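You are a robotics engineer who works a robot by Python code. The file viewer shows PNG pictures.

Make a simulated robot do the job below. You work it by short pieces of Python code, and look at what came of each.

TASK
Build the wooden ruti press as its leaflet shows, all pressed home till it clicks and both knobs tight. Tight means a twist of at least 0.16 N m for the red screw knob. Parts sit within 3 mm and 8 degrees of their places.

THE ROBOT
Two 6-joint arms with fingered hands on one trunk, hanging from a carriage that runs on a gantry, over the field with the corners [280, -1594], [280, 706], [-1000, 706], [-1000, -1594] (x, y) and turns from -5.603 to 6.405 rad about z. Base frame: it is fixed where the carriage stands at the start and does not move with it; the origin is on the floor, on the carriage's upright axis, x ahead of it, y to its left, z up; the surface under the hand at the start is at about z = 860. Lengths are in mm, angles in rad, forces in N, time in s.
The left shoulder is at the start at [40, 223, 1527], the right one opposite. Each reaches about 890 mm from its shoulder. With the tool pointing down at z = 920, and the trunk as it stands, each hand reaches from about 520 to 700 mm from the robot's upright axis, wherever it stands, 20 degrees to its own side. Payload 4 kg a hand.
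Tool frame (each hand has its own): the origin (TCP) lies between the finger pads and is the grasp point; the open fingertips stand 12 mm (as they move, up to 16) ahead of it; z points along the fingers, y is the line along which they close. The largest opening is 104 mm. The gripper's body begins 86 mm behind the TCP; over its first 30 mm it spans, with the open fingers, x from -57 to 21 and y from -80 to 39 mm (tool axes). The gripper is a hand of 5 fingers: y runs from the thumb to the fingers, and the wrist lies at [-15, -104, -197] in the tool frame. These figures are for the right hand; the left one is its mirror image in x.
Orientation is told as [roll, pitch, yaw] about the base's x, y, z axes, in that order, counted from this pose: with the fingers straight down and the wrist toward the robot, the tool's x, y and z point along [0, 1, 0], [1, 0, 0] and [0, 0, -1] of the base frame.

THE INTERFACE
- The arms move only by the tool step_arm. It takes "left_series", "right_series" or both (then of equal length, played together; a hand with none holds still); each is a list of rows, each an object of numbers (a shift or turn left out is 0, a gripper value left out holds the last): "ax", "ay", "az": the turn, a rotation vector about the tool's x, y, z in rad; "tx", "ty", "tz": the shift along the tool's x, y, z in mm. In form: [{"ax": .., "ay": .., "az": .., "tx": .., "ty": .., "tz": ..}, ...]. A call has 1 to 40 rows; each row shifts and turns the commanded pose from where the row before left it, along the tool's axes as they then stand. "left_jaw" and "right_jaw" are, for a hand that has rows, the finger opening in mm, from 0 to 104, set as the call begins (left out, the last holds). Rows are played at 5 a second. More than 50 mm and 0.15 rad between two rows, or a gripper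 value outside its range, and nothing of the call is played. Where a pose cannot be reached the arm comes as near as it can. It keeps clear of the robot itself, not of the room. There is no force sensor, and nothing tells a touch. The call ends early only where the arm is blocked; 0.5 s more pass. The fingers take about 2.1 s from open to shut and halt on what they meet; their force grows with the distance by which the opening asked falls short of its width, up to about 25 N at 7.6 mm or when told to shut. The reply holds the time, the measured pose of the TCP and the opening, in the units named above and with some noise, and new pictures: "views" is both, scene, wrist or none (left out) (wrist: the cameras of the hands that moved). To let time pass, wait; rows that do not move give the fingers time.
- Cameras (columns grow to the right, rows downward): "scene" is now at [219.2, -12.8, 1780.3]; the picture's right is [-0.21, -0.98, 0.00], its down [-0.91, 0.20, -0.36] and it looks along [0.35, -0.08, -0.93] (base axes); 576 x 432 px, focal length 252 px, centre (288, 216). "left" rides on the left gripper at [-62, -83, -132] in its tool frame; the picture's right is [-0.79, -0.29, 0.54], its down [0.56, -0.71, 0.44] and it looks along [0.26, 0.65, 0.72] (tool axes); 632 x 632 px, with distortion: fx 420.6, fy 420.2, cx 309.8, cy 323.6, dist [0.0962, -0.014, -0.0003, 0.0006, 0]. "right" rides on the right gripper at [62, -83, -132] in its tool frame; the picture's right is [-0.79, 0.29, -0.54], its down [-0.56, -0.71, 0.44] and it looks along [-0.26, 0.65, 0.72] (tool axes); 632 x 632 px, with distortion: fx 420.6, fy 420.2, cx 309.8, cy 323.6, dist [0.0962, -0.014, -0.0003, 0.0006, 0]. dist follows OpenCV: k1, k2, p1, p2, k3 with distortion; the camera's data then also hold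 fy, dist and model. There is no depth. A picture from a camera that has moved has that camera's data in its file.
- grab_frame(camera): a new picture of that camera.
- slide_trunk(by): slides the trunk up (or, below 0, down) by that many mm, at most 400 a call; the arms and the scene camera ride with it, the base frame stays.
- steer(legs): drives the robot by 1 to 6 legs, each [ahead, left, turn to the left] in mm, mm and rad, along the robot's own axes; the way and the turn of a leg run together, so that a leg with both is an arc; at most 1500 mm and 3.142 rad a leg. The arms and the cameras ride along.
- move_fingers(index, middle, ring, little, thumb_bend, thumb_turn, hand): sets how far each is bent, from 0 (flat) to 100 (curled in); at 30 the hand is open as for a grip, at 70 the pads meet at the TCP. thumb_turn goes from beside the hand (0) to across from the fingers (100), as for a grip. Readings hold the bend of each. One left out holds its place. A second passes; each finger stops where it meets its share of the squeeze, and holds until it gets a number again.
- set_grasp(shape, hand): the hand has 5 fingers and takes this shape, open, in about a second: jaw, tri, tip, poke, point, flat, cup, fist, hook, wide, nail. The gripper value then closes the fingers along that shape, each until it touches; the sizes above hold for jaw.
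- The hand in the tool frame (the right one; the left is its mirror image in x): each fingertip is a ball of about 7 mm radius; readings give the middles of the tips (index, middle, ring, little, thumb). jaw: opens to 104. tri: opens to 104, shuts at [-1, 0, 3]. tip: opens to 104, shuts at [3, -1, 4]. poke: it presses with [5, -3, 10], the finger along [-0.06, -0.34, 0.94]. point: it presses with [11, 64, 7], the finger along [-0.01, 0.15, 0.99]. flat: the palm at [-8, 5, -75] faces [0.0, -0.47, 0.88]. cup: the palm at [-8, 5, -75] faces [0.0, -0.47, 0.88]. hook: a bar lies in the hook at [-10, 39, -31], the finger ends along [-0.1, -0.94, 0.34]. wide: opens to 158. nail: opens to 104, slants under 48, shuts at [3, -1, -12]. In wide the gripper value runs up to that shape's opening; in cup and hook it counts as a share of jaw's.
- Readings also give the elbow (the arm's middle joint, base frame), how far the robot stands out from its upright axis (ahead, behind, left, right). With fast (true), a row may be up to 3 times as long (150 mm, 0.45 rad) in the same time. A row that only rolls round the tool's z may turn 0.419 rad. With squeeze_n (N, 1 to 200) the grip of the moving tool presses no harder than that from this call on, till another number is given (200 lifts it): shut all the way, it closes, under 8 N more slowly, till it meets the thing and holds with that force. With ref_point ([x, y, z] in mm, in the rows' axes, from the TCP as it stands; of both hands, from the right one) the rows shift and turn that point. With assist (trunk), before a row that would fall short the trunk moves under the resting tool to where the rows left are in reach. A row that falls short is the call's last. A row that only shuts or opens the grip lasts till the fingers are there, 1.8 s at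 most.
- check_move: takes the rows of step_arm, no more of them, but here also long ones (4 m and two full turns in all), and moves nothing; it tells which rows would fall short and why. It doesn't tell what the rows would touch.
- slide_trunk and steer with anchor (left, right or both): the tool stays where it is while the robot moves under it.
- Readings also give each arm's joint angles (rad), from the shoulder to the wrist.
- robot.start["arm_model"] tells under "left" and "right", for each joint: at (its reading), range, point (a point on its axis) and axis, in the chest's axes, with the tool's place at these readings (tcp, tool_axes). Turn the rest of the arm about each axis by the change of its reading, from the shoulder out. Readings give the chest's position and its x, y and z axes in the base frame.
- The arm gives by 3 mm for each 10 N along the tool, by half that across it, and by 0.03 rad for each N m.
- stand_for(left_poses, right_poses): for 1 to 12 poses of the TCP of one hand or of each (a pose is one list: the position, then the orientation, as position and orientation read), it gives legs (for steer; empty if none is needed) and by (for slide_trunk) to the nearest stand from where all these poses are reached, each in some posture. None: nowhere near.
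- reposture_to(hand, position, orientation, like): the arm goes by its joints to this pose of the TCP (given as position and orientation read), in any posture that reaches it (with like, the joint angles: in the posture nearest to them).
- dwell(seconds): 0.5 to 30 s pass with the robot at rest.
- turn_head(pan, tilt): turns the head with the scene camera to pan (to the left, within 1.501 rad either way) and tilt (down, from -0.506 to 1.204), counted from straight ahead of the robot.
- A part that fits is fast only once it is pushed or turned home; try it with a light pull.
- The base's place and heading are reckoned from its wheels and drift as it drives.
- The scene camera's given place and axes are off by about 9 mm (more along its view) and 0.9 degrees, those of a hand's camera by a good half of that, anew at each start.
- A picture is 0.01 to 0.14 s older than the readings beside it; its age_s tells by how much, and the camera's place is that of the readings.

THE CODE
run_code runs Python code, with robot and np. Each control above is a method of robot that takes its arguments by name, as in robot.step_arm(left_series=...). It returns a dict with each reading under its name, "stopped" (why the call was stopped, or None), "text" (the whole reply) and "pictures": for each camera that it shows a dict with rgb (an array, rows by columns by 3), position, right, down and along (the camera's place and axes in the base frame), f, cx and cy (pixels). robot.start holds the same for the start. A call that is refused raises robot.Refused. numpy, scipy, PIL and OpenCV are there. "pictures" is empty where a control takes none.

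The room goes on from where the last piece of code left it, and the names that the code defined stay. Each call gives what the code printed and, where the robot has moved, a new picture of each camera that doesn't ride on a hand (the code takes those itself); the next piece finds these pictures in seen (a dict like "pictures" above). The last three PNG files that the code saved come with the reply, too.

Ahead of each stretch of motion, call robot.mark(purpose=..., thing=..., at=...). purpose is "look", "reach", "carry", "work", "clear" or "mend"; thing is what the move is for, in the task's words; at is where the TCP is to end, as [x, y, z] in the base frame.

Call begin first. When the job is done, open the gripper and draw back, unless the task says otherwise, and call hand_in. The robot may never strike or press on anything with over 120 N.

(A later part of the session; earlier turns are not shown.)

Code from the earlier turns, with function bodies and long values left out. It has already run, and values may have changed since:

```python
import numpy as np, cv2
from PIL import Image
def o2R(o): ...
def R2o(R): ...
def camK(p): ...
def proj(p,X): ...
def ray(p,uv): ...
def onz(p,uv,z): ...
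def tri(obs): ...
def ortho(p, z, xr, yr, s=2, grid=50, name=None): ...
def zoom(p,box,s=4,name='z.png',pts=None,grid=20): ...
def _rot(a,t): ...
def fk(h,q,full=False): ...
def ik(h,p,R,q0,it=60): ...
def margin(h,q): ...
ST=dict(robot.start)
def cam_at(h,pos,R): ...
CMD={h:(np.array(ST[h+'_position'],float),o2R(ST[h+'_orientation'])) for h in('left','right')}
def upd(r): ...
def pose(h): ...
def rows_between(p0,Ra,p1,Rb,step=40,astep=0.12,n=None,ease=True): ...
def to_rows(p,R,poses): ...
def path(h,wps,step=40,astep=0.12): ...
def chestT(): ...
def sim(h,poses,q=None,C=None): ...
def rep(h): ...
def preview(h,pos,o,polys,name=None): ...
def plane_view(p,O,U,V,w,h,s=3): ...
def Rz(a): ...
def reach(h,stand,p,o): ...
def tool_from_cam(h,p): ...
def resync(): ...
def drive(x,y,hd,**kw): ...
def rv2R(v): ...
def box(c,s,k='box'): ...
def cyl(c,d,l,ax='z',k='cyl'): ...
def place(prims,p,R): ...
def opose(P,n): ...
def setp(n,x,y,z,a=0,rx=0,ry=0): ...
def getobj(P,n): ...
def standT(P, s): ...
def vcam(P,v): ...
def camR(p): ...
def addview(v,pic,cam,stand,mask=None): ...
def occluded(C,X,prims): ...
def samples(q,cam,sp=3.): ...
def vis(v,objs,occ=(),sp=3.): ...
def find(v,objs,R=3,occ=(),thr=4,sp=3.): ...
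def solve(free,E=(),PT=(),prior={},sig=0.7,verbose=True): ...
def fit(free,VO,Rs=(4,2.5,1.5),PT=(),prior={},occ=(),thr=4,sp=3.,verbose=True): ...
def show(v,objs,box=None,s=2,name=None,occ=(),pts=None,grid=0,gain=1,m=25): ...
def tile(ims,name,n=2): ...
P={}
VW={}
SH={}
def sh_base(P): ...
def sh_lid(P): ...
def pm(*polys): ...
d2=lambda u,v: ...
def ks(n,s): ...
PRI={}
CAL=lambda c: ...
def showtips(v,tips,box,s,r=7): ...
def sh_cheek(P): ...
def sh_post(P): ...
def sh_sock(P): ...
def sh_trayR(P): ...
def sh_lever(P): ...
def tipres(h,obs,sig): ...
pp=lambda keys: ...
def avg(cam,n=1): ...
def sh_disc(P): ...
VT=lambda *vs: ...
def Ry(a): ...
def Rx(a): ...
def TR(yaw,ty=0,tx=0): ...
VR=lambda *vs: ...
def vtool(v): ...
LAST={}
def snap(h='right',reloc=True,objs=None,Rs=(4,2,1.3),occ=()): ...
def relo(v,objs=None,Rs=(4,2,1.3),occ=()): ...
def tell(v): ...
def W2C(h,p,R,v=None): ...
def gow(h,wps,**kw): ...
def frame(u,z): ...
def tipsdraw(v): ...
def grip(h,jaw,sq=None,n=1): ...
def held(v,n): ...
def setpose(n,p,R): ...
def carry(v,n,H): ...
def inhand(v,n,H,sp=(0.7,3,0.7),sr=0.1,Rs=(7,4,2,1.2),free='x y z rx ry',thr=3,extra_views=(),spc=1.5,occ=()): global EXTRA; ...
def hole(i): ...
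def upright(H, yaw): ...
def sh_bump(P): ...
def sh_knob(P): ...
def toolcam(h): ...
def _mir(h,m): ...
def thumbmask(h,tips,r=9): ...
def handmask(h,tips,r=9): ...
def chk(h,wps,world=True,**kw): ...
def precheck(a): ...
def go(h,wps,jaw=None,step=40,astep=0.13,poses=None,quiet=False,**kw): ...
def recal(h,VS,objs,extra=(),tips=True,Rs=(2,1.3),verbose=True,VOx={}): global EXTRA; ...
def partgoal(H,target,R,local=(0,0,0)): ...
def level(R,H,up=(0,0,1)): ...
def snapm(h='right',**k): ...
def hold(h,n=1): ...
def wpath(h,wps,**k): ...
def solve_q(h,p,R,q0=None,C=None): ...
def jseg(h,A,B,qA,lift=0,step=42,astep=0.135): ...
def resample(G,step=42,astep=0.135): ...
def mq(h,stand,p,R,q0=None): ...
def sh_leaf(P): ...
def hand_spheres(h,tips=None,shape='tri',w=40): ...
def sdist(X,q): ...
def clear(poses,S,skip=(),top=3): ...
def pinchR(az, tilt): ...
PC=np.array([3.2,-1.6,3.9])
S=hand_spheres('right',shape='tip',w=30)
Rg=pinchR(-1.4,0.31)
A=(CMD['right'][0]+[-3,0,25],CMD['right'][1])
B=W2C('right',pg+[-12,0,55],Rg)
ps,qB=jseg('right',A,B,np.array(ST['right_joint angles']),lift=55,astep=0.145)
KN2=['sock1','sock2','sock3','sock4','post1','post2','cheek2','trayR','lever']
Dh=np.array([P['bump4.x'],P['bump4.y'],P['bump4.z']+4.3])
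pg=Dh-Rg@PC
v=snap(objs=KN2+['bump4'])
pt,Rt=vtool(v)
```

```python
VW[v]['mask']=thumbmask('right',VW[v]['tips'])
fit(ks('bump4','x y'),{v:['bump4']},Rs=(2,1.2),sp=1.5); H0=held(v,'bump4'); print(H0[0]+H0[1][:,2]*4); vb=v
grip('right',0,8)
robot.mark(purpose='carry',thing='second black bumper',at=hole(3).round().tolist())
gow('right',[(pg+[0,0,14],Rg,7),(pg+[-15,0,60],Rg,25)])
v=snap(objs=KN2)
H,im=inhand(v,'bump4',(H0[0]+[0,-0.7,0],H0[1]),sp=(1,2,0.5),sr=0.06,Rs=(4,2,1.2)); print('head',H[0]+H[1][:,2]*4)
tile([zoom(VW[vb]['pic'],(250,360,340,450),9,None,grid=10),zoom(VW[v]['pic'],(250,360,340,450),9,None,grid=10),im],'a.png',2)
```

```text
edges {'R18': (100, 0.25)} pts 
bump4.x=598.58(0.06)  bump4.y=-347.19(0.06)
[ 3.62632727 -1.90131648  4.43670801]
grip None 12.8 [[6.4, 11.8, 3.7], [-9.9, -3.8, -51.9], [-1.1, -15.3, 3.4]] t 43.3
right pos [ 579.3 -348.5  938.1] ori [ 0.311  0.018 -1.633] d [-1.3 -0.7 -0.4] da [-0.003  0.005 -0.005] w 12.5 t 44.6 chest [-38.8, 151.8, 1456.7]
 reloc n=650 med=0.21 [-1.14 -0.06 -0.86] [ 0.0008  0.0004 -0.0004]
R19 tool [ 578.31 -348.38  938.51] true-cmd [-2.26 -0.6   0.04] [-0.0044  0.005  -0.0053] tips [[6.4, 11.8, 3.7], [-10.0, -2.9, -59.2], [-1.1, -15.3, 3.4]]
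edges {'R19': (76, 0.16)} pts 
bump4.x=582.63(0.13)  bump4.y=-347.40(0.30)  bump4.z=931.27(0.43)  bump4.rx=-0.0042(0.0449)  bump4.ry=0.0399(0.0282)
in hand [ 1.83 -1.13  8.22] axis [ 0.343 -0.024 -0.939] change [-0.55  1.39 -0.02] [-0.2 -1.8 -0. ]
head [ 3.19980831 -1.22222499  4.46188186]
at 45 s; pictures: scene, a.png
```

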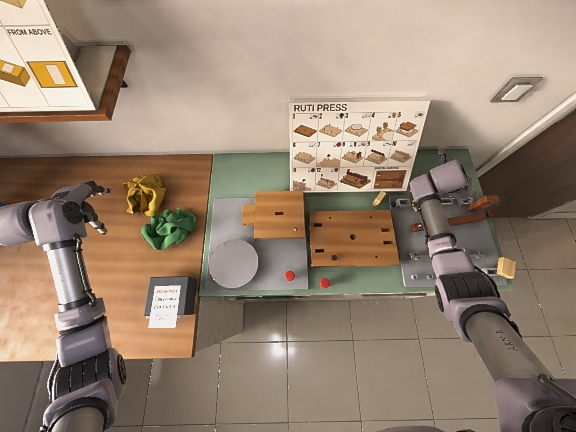

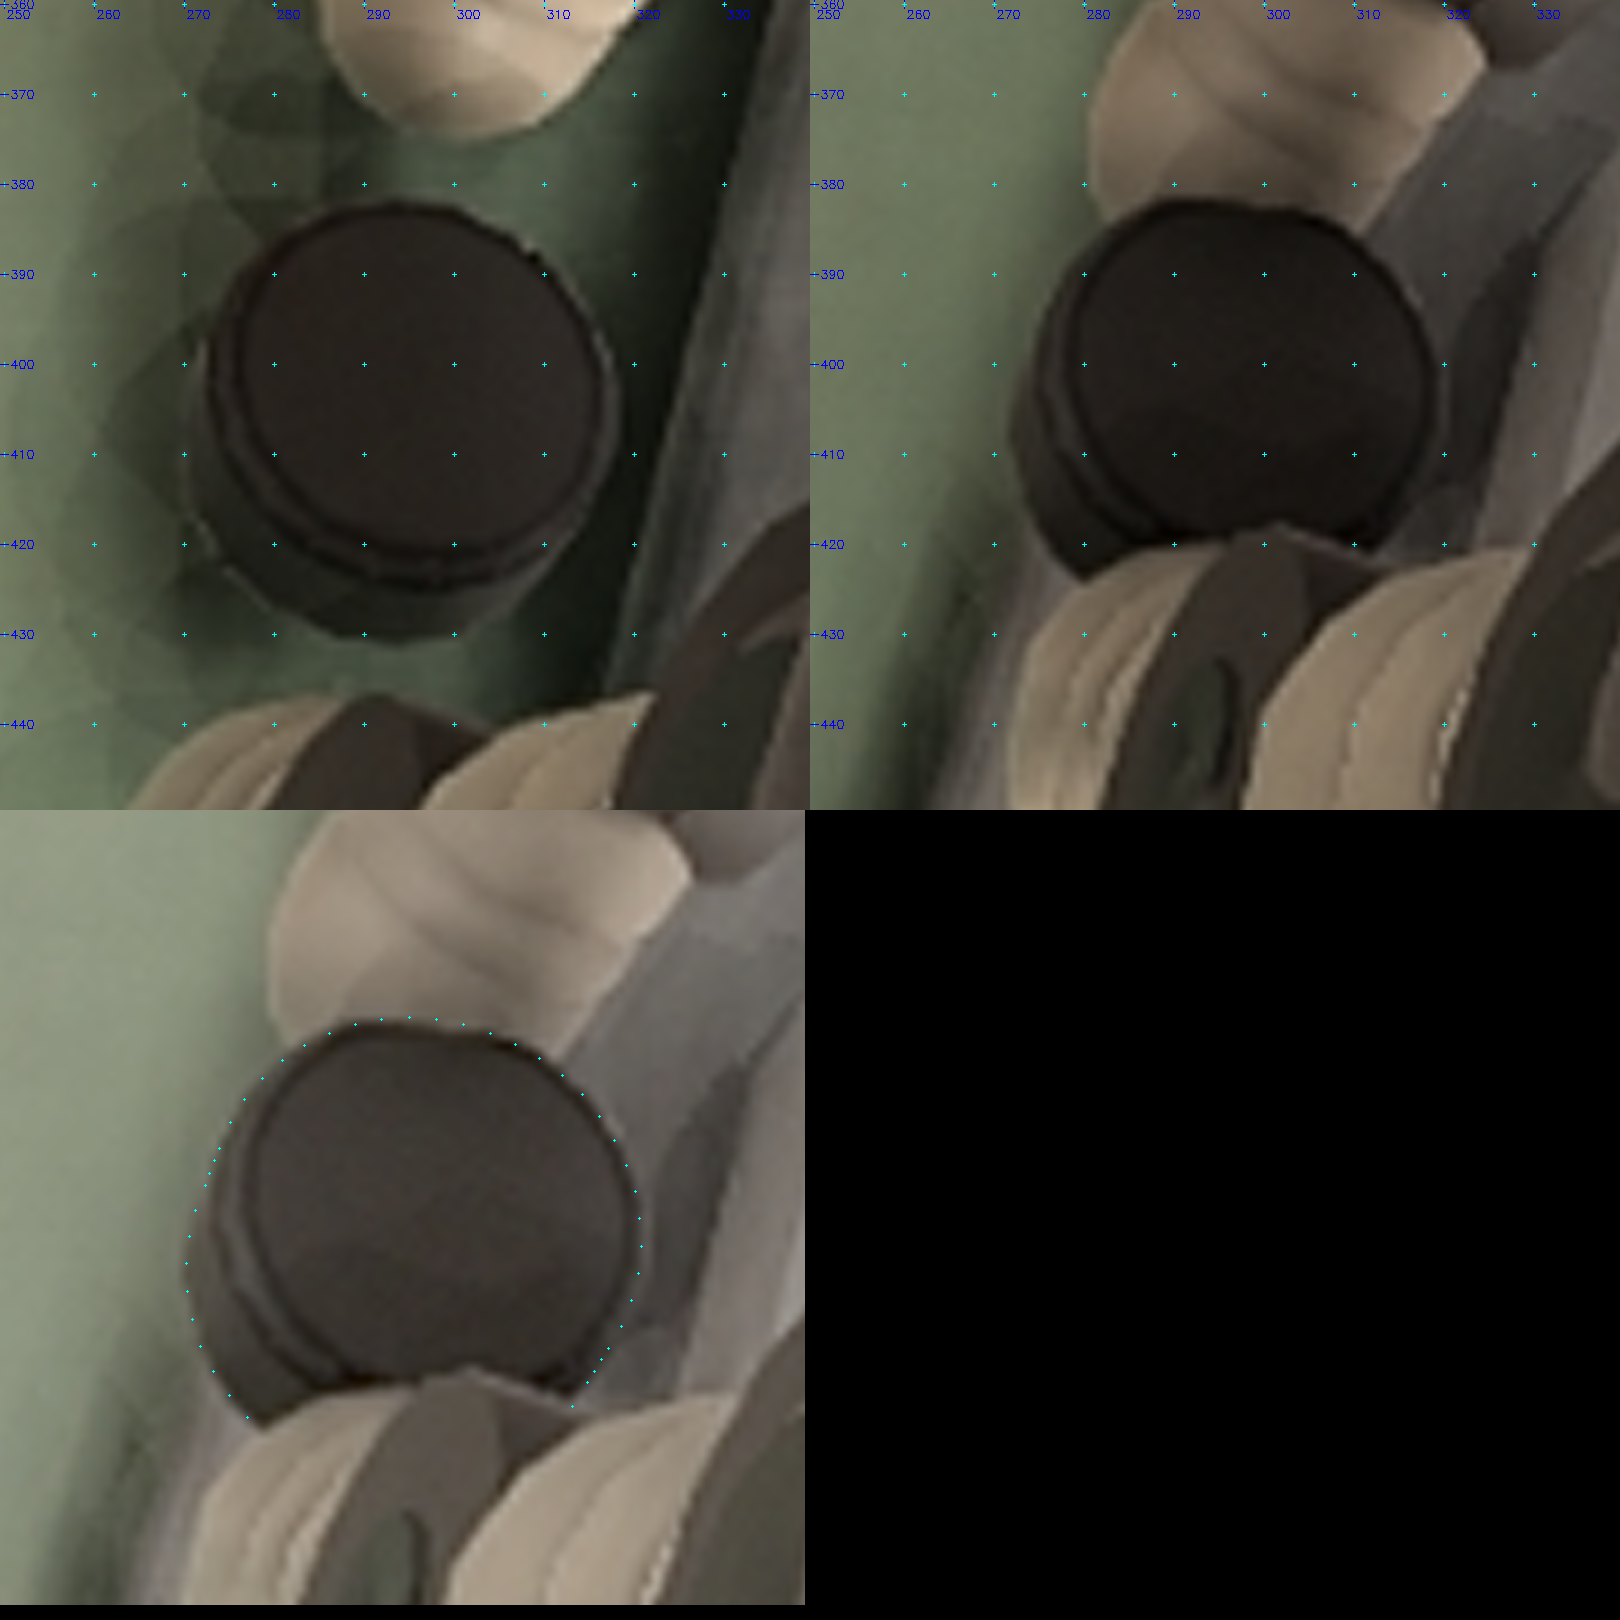

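```python
tp=hole(3); R0h=level(vtool(v)[1],H); S=hand_spheres('right',shape='tip',w=28)
for d in np.arange(0,2.5,0.3):
    R=Rz(d)@R0h; p=partgoal(H,tp+[0,0,4],R); print(round(d,1),clear([(p,R),(p+[0,0,20],R)],S,['bump4','base'],2),mq('right',(-39,150,0.2,1458),p,R))
```

```text
0.0 [(28.5, 'env0', 14, 0), (36.9, 'cheek1', 10, 0)] 0.33/-1.3
0.3 [(28.5, 'env0', 14, 0), (30.0, 'cheek1', 10, 0)] 0.37/-1.2
0.6 [(20.5, 'cheek1', 0, 0), (28.5, 'env0', 14, 0)] 0.44/-1.0
0.9 [(12.6, 'cheek1', 0, 0), (28.5, 'env0', 14, 0)] 0.52/-0.9
1.2 [(10.2, 'cheek1', 0, 0), (28.5, 'env0', 14, 0)] 0.63/-0.8
1.5 [(10.1, 'cheek1', 1, 0), (28.5, 'env0', 14, 0)] 0.73/-0.8
1.8 [(4.9, 'cheek1', 2, 0), (28.5, 'env0', 14, 0)] 0.82/-0.9
2.1 [(-0.9, 'cheek1', 2, 0), (28.5, 'env0', 14, 0)] 0.87/-1.1
2.4 [(1.2, 'cheek1', 2, 0), (28.5, 'env0', 14, 0)] 0.75/-1.3
at 45 s; pictures: none, as the robot has not moved
```

```python
Ri=Rz(0.6)@R0h; TIP=(0,0,-P['ml'])
p1=partgoal(H,tp+[0,0,5],Ri,TIP)
robot.mark(purpose='carry',thing='second black bumper',at=partgoal(H,tp,Ri).round().tolist())
ps,qB=jseg('right',CMD['right'],W2C('right',p1+[0,0,22],Ri),np.array(ST['right_joint angles']),lift=25)
ps+=rows_between(*ps[-1],*W2C('right',p1,Ri),11)
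print(clear(ps,S,['bump4']))
go('right',None,poses=ps)
KN1=['base','lid','cheek1','sock1','sock2','cheek2','lever','trayR','bump3']
v=snap(objs=KN1)
H,im=inhand(v,'bump4',H,sp=(0.4,0.4,0.3),sr=0.03,Rs=(2,1.2))
p,R=opose(P,'bump4'); print('tip vs hole',p-R[:,2]*P['ml']-tp,'axis',R[:,2])
tile([show(v,KN1,s=1.4),show(v,['bump4','base'],(230,350,350,470),7.3,gain=1.5)],'a.png')
```

```text
[(13.3, 'base', 14, 8), (19.9, 'cheek1', 10, 8), (28.7, 'cheek2', 14, 0)]
right pos [ 487.6 -108.5  909.4] ori [ 0.356  0.024 -1.027] d [-1.5 -1.9 -1. ] da [-0.001  0.001  0.001] w 11.8 t 46.7 chest [-38.9, 151.8, 1456.8]
 reloc n=475 med=0.30 [-0.41 -0.91  0.07] [-0.0004  0.0017 -0.0004]
R20 tool [ 487.35 -108.96  909.26] true-cmd [-1.73 -2.33 -1.19] [-0.0002  0.0023 -0.0003] tips [[6.4, 11.8, 3.7], [-10.0, -2.9, -59.2], [-0.1, -14.8, 3.6]]
edges {'R20': (71, 0.23)} pts 
bump4.x=491.01(0.14)  bump4.y=-105.01(0.17)  bump4.z=902.26(0.27)  bump4.rx=-0.0014(0.0272)  bump4.ry=0.0086(0.0252)
in hand [ 2.41 -1.31  8.39] axis [ 0.355 -0.023 -0.935] change [ 0.58 -0.19  0.17] [ 0.  -0.7  0. ]
tip vs hole [ 0.86186224 -1.22666513  3.84024289] axis [0.00859171 0.00140247 0.99996211]
at 47 s; pictures: scene, a.png
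```

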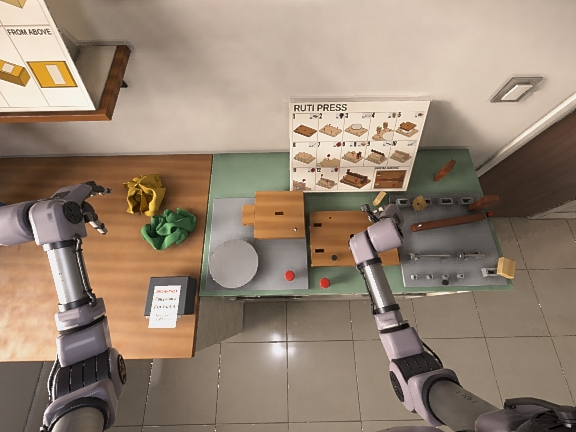

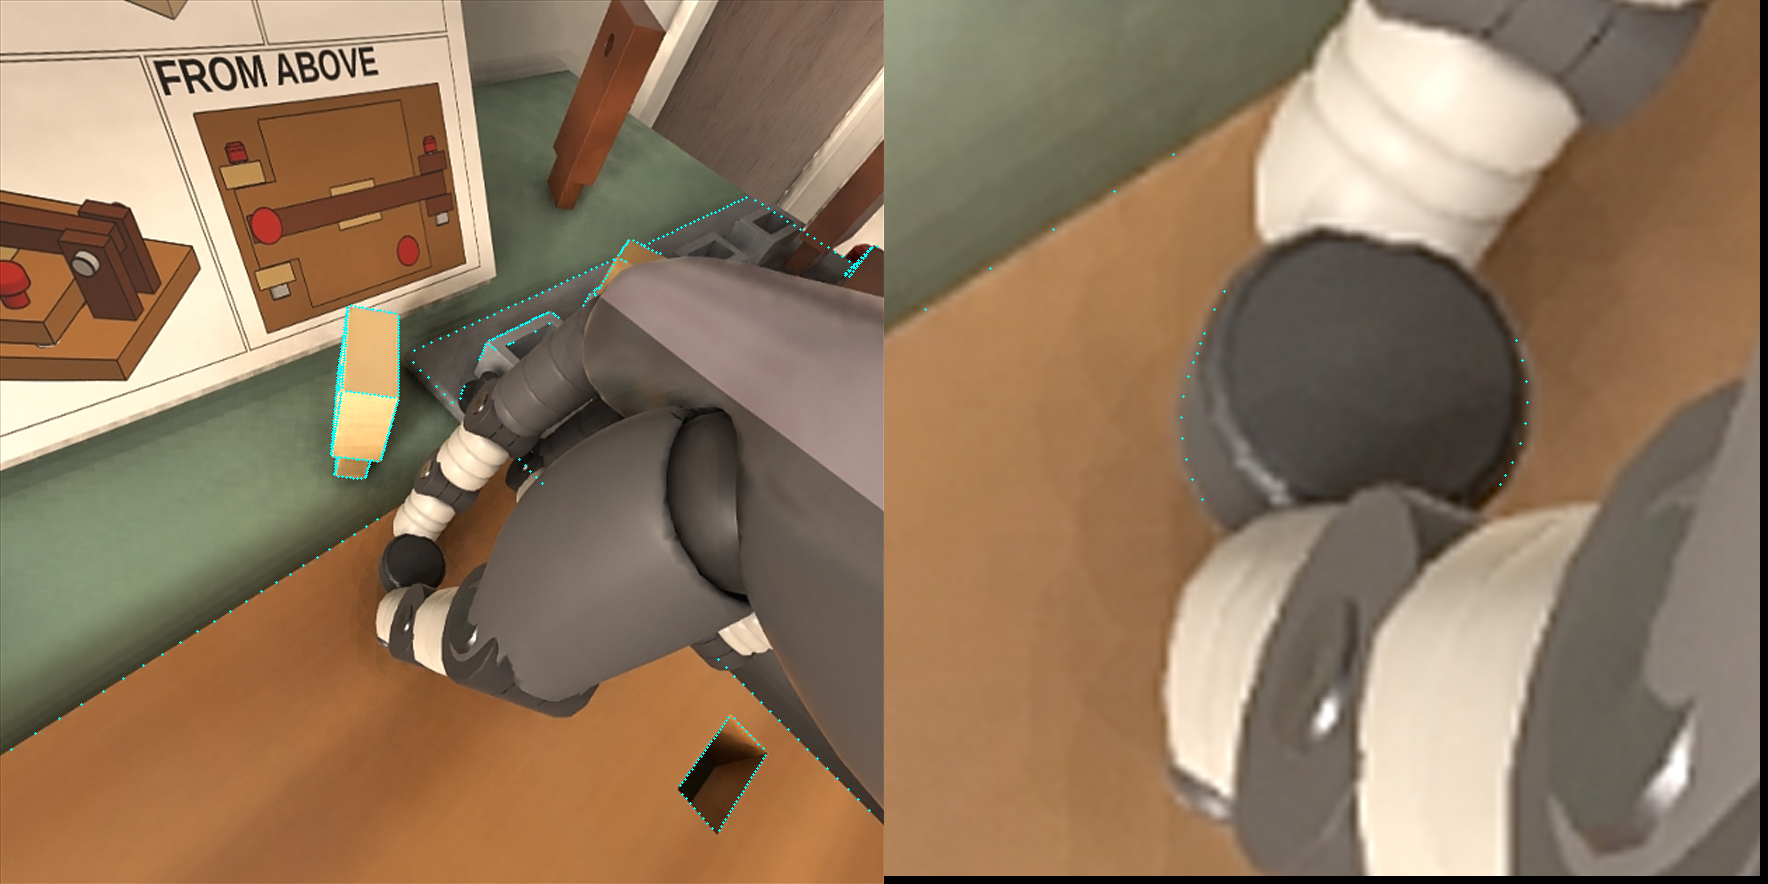

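```python
Ri=vtool(v)[1]; vfree=v
robot.mark(purpose='work',thing='second black bumper, into its hole',at=partgoal(H,tp,Ri).round().tolist())
gow('right',[(partgoal(H,tp+[0,0,1.5],Ri,TIP),Ri,2),(partgoal(H,tp+[0,0,-6.5],Ri,TIP),Ri,2)])
v=snap(objs=KN1)
H2,im=inhand(v,'bump4',H,sp=(0.7,0.7,0.7),sr=0.1,Rs=(3,2,1.2))
p,R=opose(P,'bump4'); print('tip vs hole',p-R[:,2]*P['ml']-tp,'axis',R[:,2])
Image.fromarray(im).save('a.png')
```

```text
right pos [ 487.9 -106.1  901.6] ori [ 0.357  0.024 -1.028] d [-0.3 -0.7  1.5] da [-0.001 -0.    -0.001] w 12.7 t 48.1 chest [-38.8, 151.8, 1456.8]
 reloc n=519 med=0.26 [ 1.02 -0.71 -0.41] [-0.0001 -0.0008 -0.0014]
R21 tool [ 487.45 -106.52  900.19] true-cmd [-0.76 -1.11  0.09] [ 0.0009 -0.0007 -0.0011] tips [[6.4, 11.8, 3.7], [-10.0, -2.9, -59.2], [-0.8, -15.4, 2.5]]
edges {'R21': (74, 0.18)} pts 
bump4.x=490.76(0.22)  bump4.y=-103.16(0.30)  bump4.z=893.01(0.49)  bump4.rx=-0.0050(0.0641)  bump4.ry=0.0218(0.0458)
in hand [ 1.76 -0.99  8.36] axis [ 0.37  -0.018 -0.929] change [-0.65  0.32 -0.03] [ 0.2 -0.9  0.1]
tip vs hole [ 0.47204443  0.58843522 -5.41553014] axis [0.02180231 0.00500993 0.99974975]
at 48 s; pictures: scene, a.png
```

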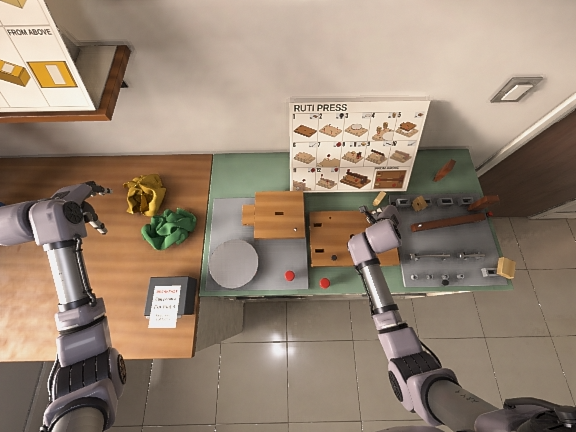

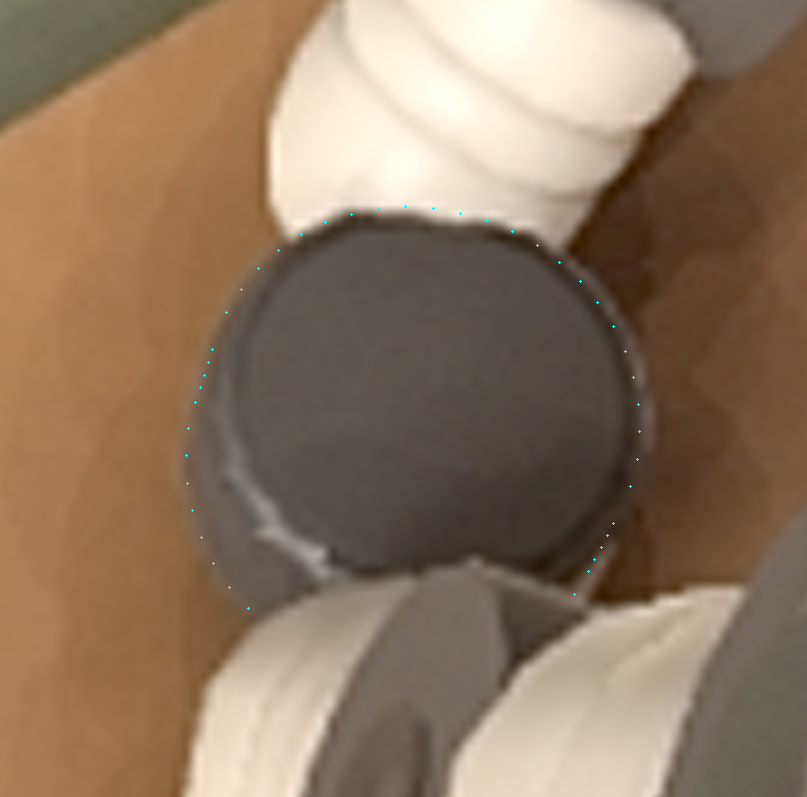

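```python
setp('bump4',*(tp+[0,0,5])); setp('bump1',*hole(2))
fit(ks('cheek1','x y z a')+ks('cheek2','x y z a')+ks('sock1','x y')+['ch','ct','cw','tn','chz'],{w:['cheek1','cheek2','sock1'] for w in('R1','RH0','R20','R21')},Rs=(2,1.2),sp=2,occ=['bump3'],prior={'cheek2.z':(887.8,0.3)})
Ch=np.array([P['bump3.x'],P['bump3.y'],884.]); S=hand_spheres('right',shape='tip',w=17)
for tl in(-0.5,-0.25,0,0.2,0.35):
    for az in np.arange(-0.6,0.5,0.15):
        R=pinchR(az,tl); p=Ch-R@PC; c=clear([(p,R),(p+[0,0,15],R)],S,['bump3'],3)
        if c[0][0]>1: print(tl,round(az,2),c,mq('right',(-39,150,0.2,1458),p,R))
```

```text
edges {'R1': (291, 0.1), 'RH0': (218, 0.22), 'R20': (412, 0.16), 'R21': (478, 0.16)} pts 
cheek1.x=556.96(0.07)  cheek1.y=-140.33(0.07)  cheek1.z=879.50(0.16)  cheek1.a=-2.2592(0.0015)  cheek2.x=529.55(0.09)  cheek2.y=-274.24(0.08)  cheek2.z=887.34(0.16)  cheek2.a=-1.2322(0.0048)  sock1.x=544.38(0.05)  sock1.y=-230.38(0.08)  ch=35.88(0.14)  ct=17.88(0.04)  cw=39.46(0.13)  tn=19.58(0.22)  chz=20.03(0.48)
-0.5 -0.15 [(2.6, 'base', 14, 0), (2.8, 'sock1', 10, 0), (8.5, 'env2', 14, 0)] 0.53/-0.9
-0.5 0.0 [(4.7, 'base', 14, 0), (5.2, 'sock1', 14, 0), (8.5, 'env2', 14, 0)] 0.55/-0.8
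-0.5 0.15 [(3.1, 'sock1', 14, 0), (7.5, 'base', 14, 0), (7.7, 'cheek1', 0, 0)] 0.58/-0.7
-0.25 -0.15 [(2.6, 'sock1', 10, 0), (5.9, 'base', 14, 0), (8.6, 'env2', 14, 0)] 0.60/-0.9
-0.25 0.0 [(5.1, 'sock1', 14, 0), (8.5, 'base', 14, 0), (8.6, 'env2', 14, 0)] 0.63/-0.8
-0.25 0.15 [(3.0, 'sock1', 14, 0), (8.6, 'env2', 14, 0), (11.6, 'base', 14, 0)] 0.67/-0.7
0 -0.15 [(2.4, 'sock1', 10, 0), (6.8, 'cheek2', 3, 0), (8.6, 'env2', 14, 0)] 0.70/-0.8
0 0.0 [(4.9, 'sock1', 14, 0), (6.9, 'cheek2', 3, 0), (8.6, 'env2', 14, 0)] 0.73/-0.8
0 0.15 [(2.8, 'sock1', 14, 0), (8.5, 'cheek2', 3, 0), (8.6, 'env2', 14, 0)] 0.77/-0.7
at 48 s; pictures: none, as the robot has not moved
```

```python
for xy in((360,-50),(345,-40)):
  for az in(1.2,1.57,1.9):
    for tl in(-1.2,-1.35):
        R=pinchR(az,tl); p=np.array([*xy,899.5])-R@PC; q=solve_q('right',p,R,np.array([-0.5,0.3,0,2,1.2,-0.8,-2]))
        print(xy,az,tl,clear((p,R),S,['bump3'],3),None if q is None else q.round(2))
```

```text
(360, -50) 1.2 -1.2 [(4.3, 'base', 14, 0), (28.4, 'bump1', 0, 0), (30.7, 'env0', 7, 0)] [-0.56 -0.02  0.    1.54 -0.29  0.45 -0.93]
(360, -50) 1.2 -1.35 [(2.7, 'base', 4, 0), (23.5, 'env0', 7, 0), (25.2, 'bump1', 0, 0)] [-0.52 -0.03  0.    1.42 -0.21  0.64 -1.12]
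(360, -50) 1.57 -1.2 [(4.3, 'base', 14, 0), (13.8, 'env0', 7, 0), (41.3, 'bump1', 0, 0)] [-0.52  0.21  0.    1.39 -0.63  0.72 -0.52]
(360, -50) 1.57 -1.35 [(2.7, 'base', 4, 0), (5.1, 'env0', 7, 0), (40.7, 'bump1', 0, 0)] None
(360, -50) 1.9 -1.2 [(-8.5, 'env0', 7, 0), (4.3, 'base', 14, 0), (50.0, 'bump1', 0, 0)] [-0.41  0.36  0.    1.22 -0.82  1.04 -0.36]
(360, -50) 1.9 -1.35 [(-29.0, 'env0', 7, 0), (2.7, 'base', 4, 0), (50.0, 'bump1', 0, 0)] [-0.36  0.32  0.    1.09 -0.74  1.17 -0.56]
(345, -40) 1.2 -1.2 [(4.3, 'base', 14, 0), (26.8, 'bump1', 0, 0), (31.6, 'env0', 14, 0)] [-0.59 -0.06  0.    1.55 -0.31  0.47 -0.95]
(345, -40) 1.2 -1.35 [(3.6, 'base', 14, 0), (25.1, 'bump1', 0, 0), (30.0, 'env0', 4, 0)] [-0.55 -0.07  0.    1.43 -0.23  0.65 -1.13]
(345, -40) 1.57 -1.2 [(4.3, 'base', 14, 0), (27.9, 'env0', 7, 0), (36.4, 'bump1', 0, 0)] [-0.55  0.18  0.    1.41 -0.65  0.72 -0.54]
(345, -40) 1.57 -1.35 [(3.0, 'base', 14, 0), (20.1, 'env0', 7, 0), (36.2, 'bump1', 0, 0)] None
(345, -40) 1.9 -1.2 [(-2.3, 'env0', 7, 0), (4.3, 'base', 14, 0), (44.7, 'bump1', 10, 0)] [-0.45  0.33  0.    1.25 -0.83  1.02 -0.37]
(345, -40) 1.9 -1.35 [(-14.0, 'env0', 7, 0), (2.7, 'base', 4, 0), (44.7, 'bump1', 10, 0)] None
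at 48 s; pictures: none, as the robot has not moved
```

```python
LAST['right']=vfree
Rg=pinchR(0.05,-0.06); pg=Ch-Rg@PC
robot.mark(purpose='reach',thing='upside-down black bumper',at=pg.round().tolist())
A=(CMD['right'][0]+[0,0,24],CMD['right'][1]); B=W2C('right',pg+[-3,0,42],Rg)
ps,qB=jseg('right',A,B,np.array(ST['right_joint angles']),lift=22)
print(clear(ps,hand_spheres('right',shape='tip',w=28)))
go('right',None,jaw=27,poses=hold('right')+[A]+ps,squeeze_n=200)
v=snap(objs=KN1+['post1'])
fit(['bump4.z'],{v:['bump4']},Rs=(6,3,1.5),occ=['base'],sp=1.5); print('gap',P['bump4.z']-tp[2])
tile([show(v,KN1,s=1.4),show(v,['bump3'],'auto',884,gain=1.6,m=35)],'a.png')
```

```text
[(20.9, 'cheek1', 10, 0), (23.8, 'bump4', 14, 0), (35.8, 'bump3', 14, 6)]
right pos [ 540.6 -199.2  930.7] ori [-0.05  -0.062 -0.171] d [-0.7 -1.6 -0.6] da [-0.003  0.005  0.002] w 28.3 t 51.2 chest [-38.9, 151.8, 1456.8]
 reloc n=544 med=0.34 [-0.92 -1.25  1.13] [0.0006 0.0013 0.0002]
R22 tool [ 540.55 -200.63  930.34] true-cmd [-0.78 -3.08 -0.99] [-0.0027  0.0069  0.0003] tips [[6.6, 19.6, 3.4], [-10.9, -3.7, -46.8], [0.0, -22.5, 3.3]]
Traceback (most recent call last):
  File "code57", line 10, in <module>
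    fit(['bump4.z'],{v:['bump4']},Rs=(6,3,1.5),occ=['base'],sp=1.5); print('gap',P['bump4.z']-tp[2])
    ~~~^^^^^^^^^^^^^^^^^^^^^^^^^^^^^^^^^^^^^^^^^^^^^^^^^^^^^^^^^^^^
ValueError: Method 'lm' doesn't work when the number of residuals is less than the number of variables.
at 51 s; pictures: scene
```

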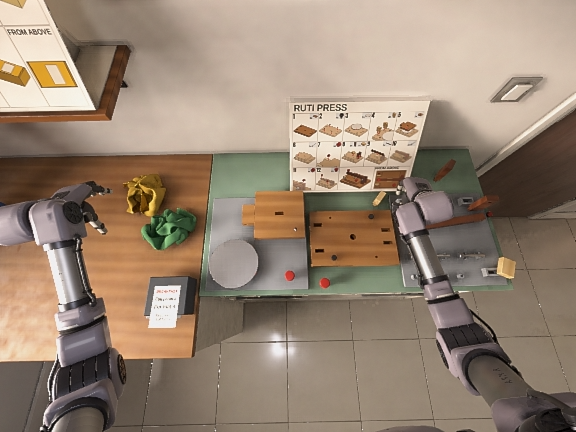

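```python
setp('bump4',*(tp+[0,0,4]))
fit(ks('bump3','x y')+VT(v)+VR(v),{v:['bump3']+KN1},Rs=(2,1.2),sp=2,prior=PRI,thr=2)
tile([show(v,KN1,s=1.4),show(v,['bump3'],'auto',884,gain=1.6,m=35)],'a.png')
```

```text
edges {'R22': (843, 0.29)} pts 
bump3.x=541.87(0.07)  bump3.y=-196.34(0.07)  R22.t0=-0.95(0.17)  R22.t1=-1.28(0.12)  R22.t2=1.13(0.14)  R22.r0=0.0009(0.0006)  R22.r1=0.0012(0.0010)  R22.r2=0.0004(0.0005)
at 51 s; pictures: a.png
```

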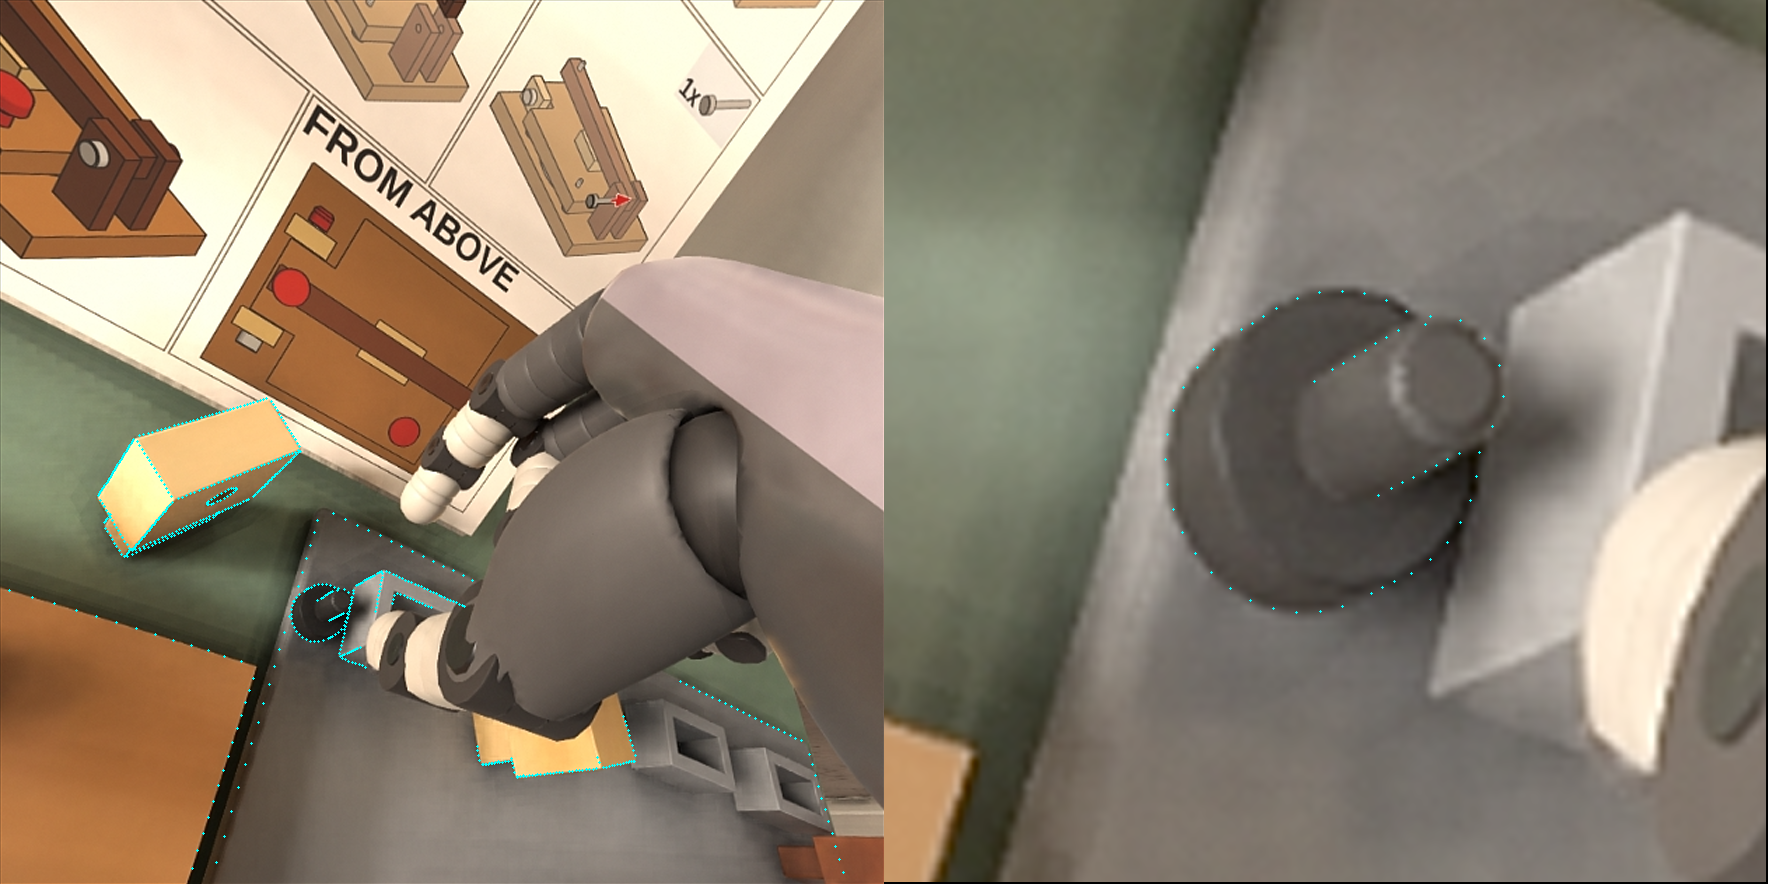

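```python
Ch=np.array([P['bump3.x'],P['bump3.y'],884.]); PCs=np.array([2.8,-1.4,3.7]); pg=Ch-Rg@PCs
gow('right',[(pg+[0,0,14],Rg,20),(pg,Rg,7)],jaw=19)
v=snap(objs=KN1); pt,Rt=vtool(v); print('stem point in tool',Rt.T@(Ch-pt))
tile([show(v,KN1,s=1.4),show(v,['bump3'],(240,340,360,470),6.8,gain=1.6,pts=tipsdraw(v))],'a.png')
```

```text
right pos [ 542.  -197.1  887.2] ori [-0.049 -0.069 -0.174] d [-1.3 -1.  -1.7] da [-0.005  0.003  0.   ] w 19.5 t 52.5 chest [-38.8, 151.8, 1456.8]
 reloc n=551 med=0.34 [ 0.59 -0.45 -0.32] [ 0.0017 -0.0014  0.0002]
R23 tool [ 542.49 -197.57  887.66] true-cmd [-0.84 -1.52 -1.26] [-0.0032  0.0011 -0.0006] tips [[7.2, 16.0, 3.7], [-10.9, -3.7, -46.8], [0.2, -16.8, 2.7]]
stem point in tool [ 1.27775984 -1.07818275  3.53482658]
at 53 s; pictures: scene, a.png
```

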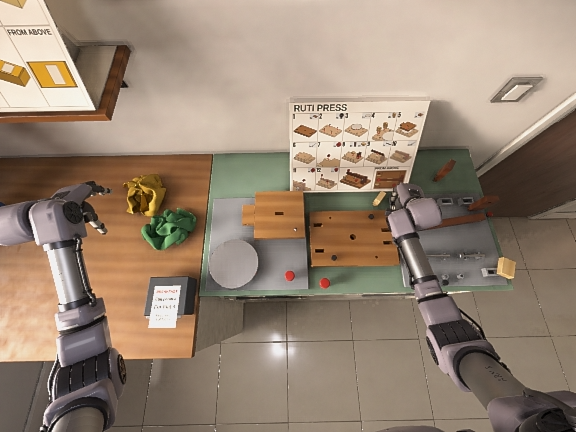

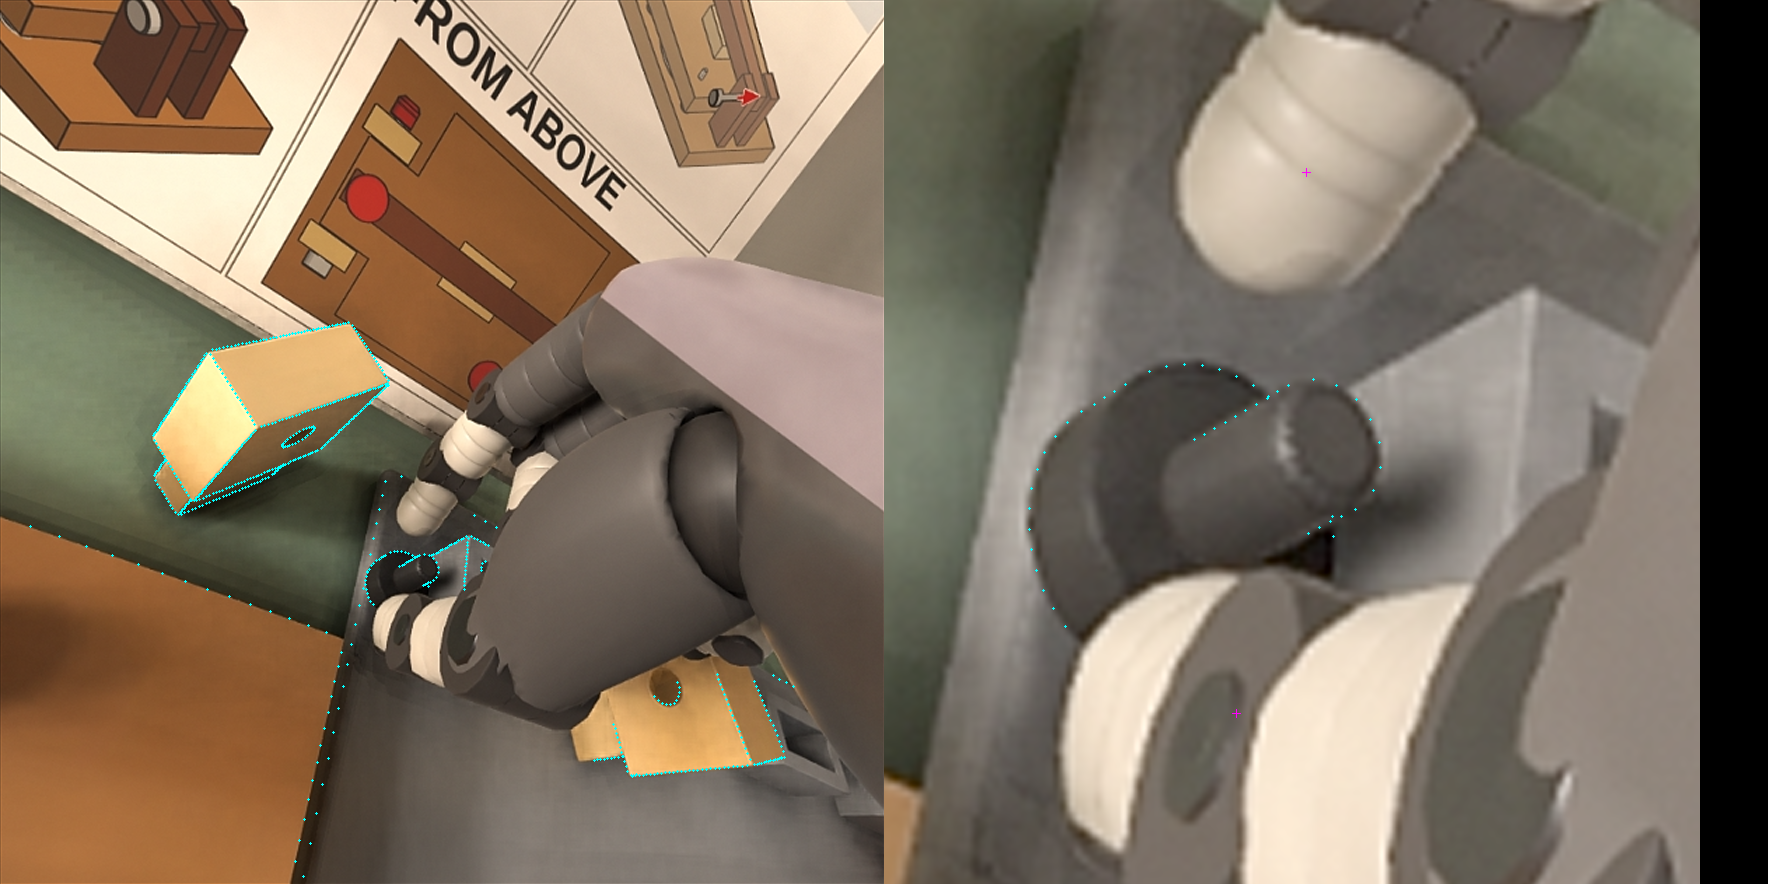

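```python
gow('right',[(Ch-Rg@np.array([3.0,-1.2,3.6]),Rg)],quiet=True)
grip('right',0,5)
v=snap(objs=KN1); H0=held(v,'bump3')
H,im=inhand(v,'bump3',H0,sp=(1.5,2,0.4),sr=0.08,Rs=(3,2,1.2),thr=2)
Image.fromarray(im).save('a.png')
```

```text
grip None 3.9 [[6.1, 6.2, 4.1], [-10.6, -4.9, -52.1], [-1.3, -10.8, 1.6]] t 54.7
 reloc n=507 med=0.36 [-0.1   0.53 -0.14] [ 0.0024 -0.0011  0.0009]
R24 tool [ 542.36 -199.48  887.5 ] true-cmd [-0.81 -1.71 -1.56] [-0.0032  0.004  -0.0015] tips [[6.1, 6.2, 4.1], [-10.6, -4.9, -52.1], [-1.3, -10.8, 1.6]]
edges {'R24': (67, 0.46)} pts 
bump3.x=541.82(0.23)  bump3.y=-196.64(0.25)  bump3.z=876.24(0.37)  bump3.rx=3.0203(0.0373)  bump3.ry=-1.0321(0.1038)
in hand [ 3.22 -1.72 11.04] axis [ 0.097 -0.054  0.994] change [-0.31 -0.   -0.03] [ 2.3  0.6 37.8]
at 55 s; pictures: scene, a.png
```

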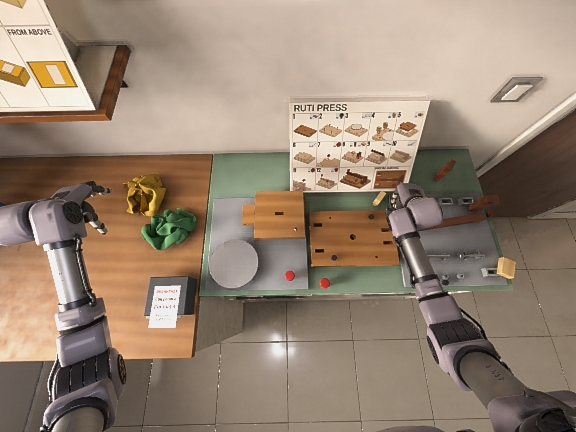

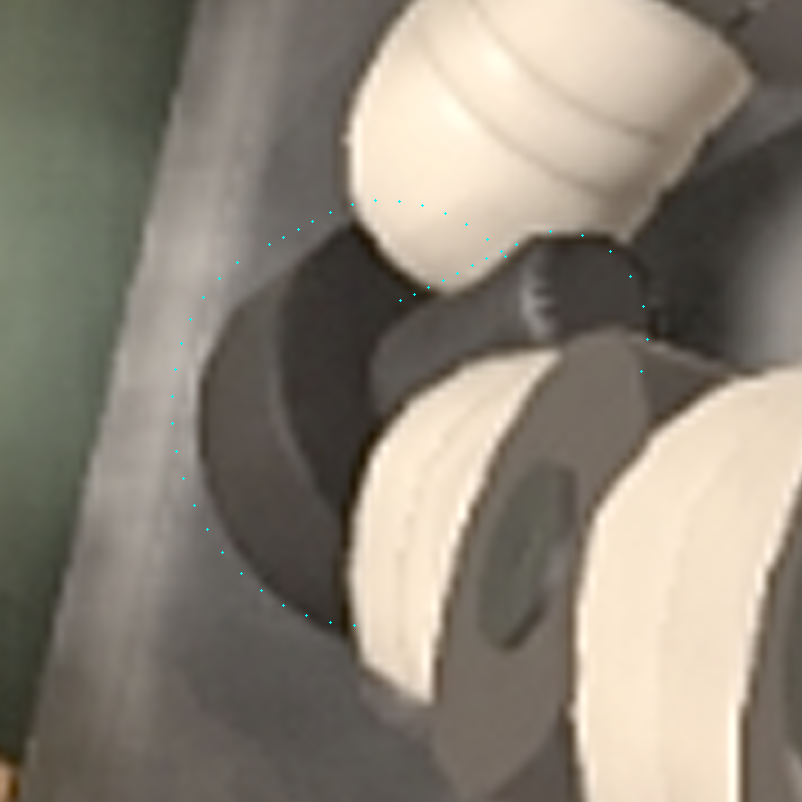

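```python
robot.mark(purpose='carry',thing='upside-down black bumper, to lay it on its side for a new grip',at=[355,-50,900])
pc,Rc=CMD['right']; go('right',[(pc+[0,0,14],None,7),(pc+[-8,0,50],None,20)])
v=snap(objs=KN1)
# keep the parametrisation away from 180 degrees: fit a flipped twin
SH['pmub']=lambda P:place(sh_bump(P),np.zeros(3),Rx(np.pi))
Hf=(H0[0]+[-0.8,-1.0,0],H0[1]@Rx(np.pi))
m=VW[v]['tips']; Hf,im=inhand(v,'pmub',Hf,sp=(1.5,2,0.4),sr=0.08,Rs=(3,2,1.2),thr=2); H=(Hf[0],Hf[1]@Rx(np.pi))
Image.fromarray(im).save('a.png')
S=hand_spheres('right',ST['right_fingertips'])
for az,tl in((1.2,-1.3),(1.35,-1.3),(1.05,-1.3)):
    Rl=pinchR(az,tl); a=Rl@H[1][:,2]; hc=np.array([368,-55,887.3+8.85*np.sqrt(1-a[2]**2)+4*abs(a[2])+0.5]); pl=partgoal(H,hc,Rl,(0,0,4))
    print(az,tl,'axis',a.round(2),'tips z',(pl+m[[0,4]]@Rl.T)[:,2]-887.3,clear((pl,Rl),S,['bump3']))
    B=W2C('right',pl+[0,0,25],Rl); c,Rcc=chestT()
    qB,e,aa=ik('right',Rcc.T@(B[0]-c),Rcc.T@B[1],np.array([-0.55,0,0,1.5,-0.3,0.5,-0.9])); print(qB.round(2),e,ST['right_joint angles'])
```

```text
right pos [ 534.7 -199.1  938.8] ori [-0.049 -0.063 -0.174] d [-0.5 -1.3 -0.3] da [-0.005  0.003 -0.001] w 1.7 t 56.0 chest [-38.8, 151.8, 1456.7]
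 reloc n=469 med=0.30 [-0.41 -0.16 -0.29] [0.0021 0.0002 0.0009]
R25 tool [ 534.77 -199.82  938.23] true-cmd [-0.4  -2.06 -0.83] [-0.0042  0.0028 -0.0032] tips [[6.1, 6.2, 4.1], [-10.2, -2.8, -57.4], [-0.8, -9.7, 3.4]]
edges {'R25': (75, 0.25)} pts 
pmub.x=533.79(0.21)  pmub.y=-198.00(0.20)  pmub.z=926.99(0.36)  pmub.rx=-0.0131(0.0167)  pmub.ry=0.0342(0.0170)
in hand [ 2.16 -1.99 11.04] axis [-0.029  0.094 -0.995] change [-0.58  0.73 -0.02] [ 1.9 -1.  -0.2]
1.2 -1.3 axis [ 0.87 -0.37 -0.31] tips z [11.47187173 14.45328926] [(4.3, 'base', 10, 0), (27.6, 'env0', 7, 0), (33.5, 'bump1', 0, 0)]
[-0.58 -0.04  0.    1.58 -0.27  0.51 -1.02] 0.014092116785465979 [0.009, 0.374, 0.0, 1.559, 0.028, -0.935, 0.471]
1.35 -1.3 axis [ 0.92 -0.24 -0.31] tips z [11.47187173 14.45328926] [(4.3, 'base', 10, 0), (23.5, 'env0', 7, 0), (41.4, 'bump1', 0, 0)]
[-0.58  0.07  0.    1.53 -0.41  0.6  -0.83] 1.3105146934132568e-05 [0.009, 0.374, 0.0, 1.559, 0.028, -0.935, 0.471]
1.05 -1.3 axis [ 0.81 -0.5  -0.31] tips z [11.47187173 14.45328926] [(4.3, 'base', 10, 0), (26.7, 'bump1', 0, 0), (27.5, 'env0', 7, 0)]
[-0.57 -0.14  0.    1.63 -0.07  0.45 -1.27] 3.732249402538741e-05 [0.009, 0.374, 0.0, 1.559, 0.028, -0.935, 0.471]
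at 56 s; pictures: scene, a.png
```

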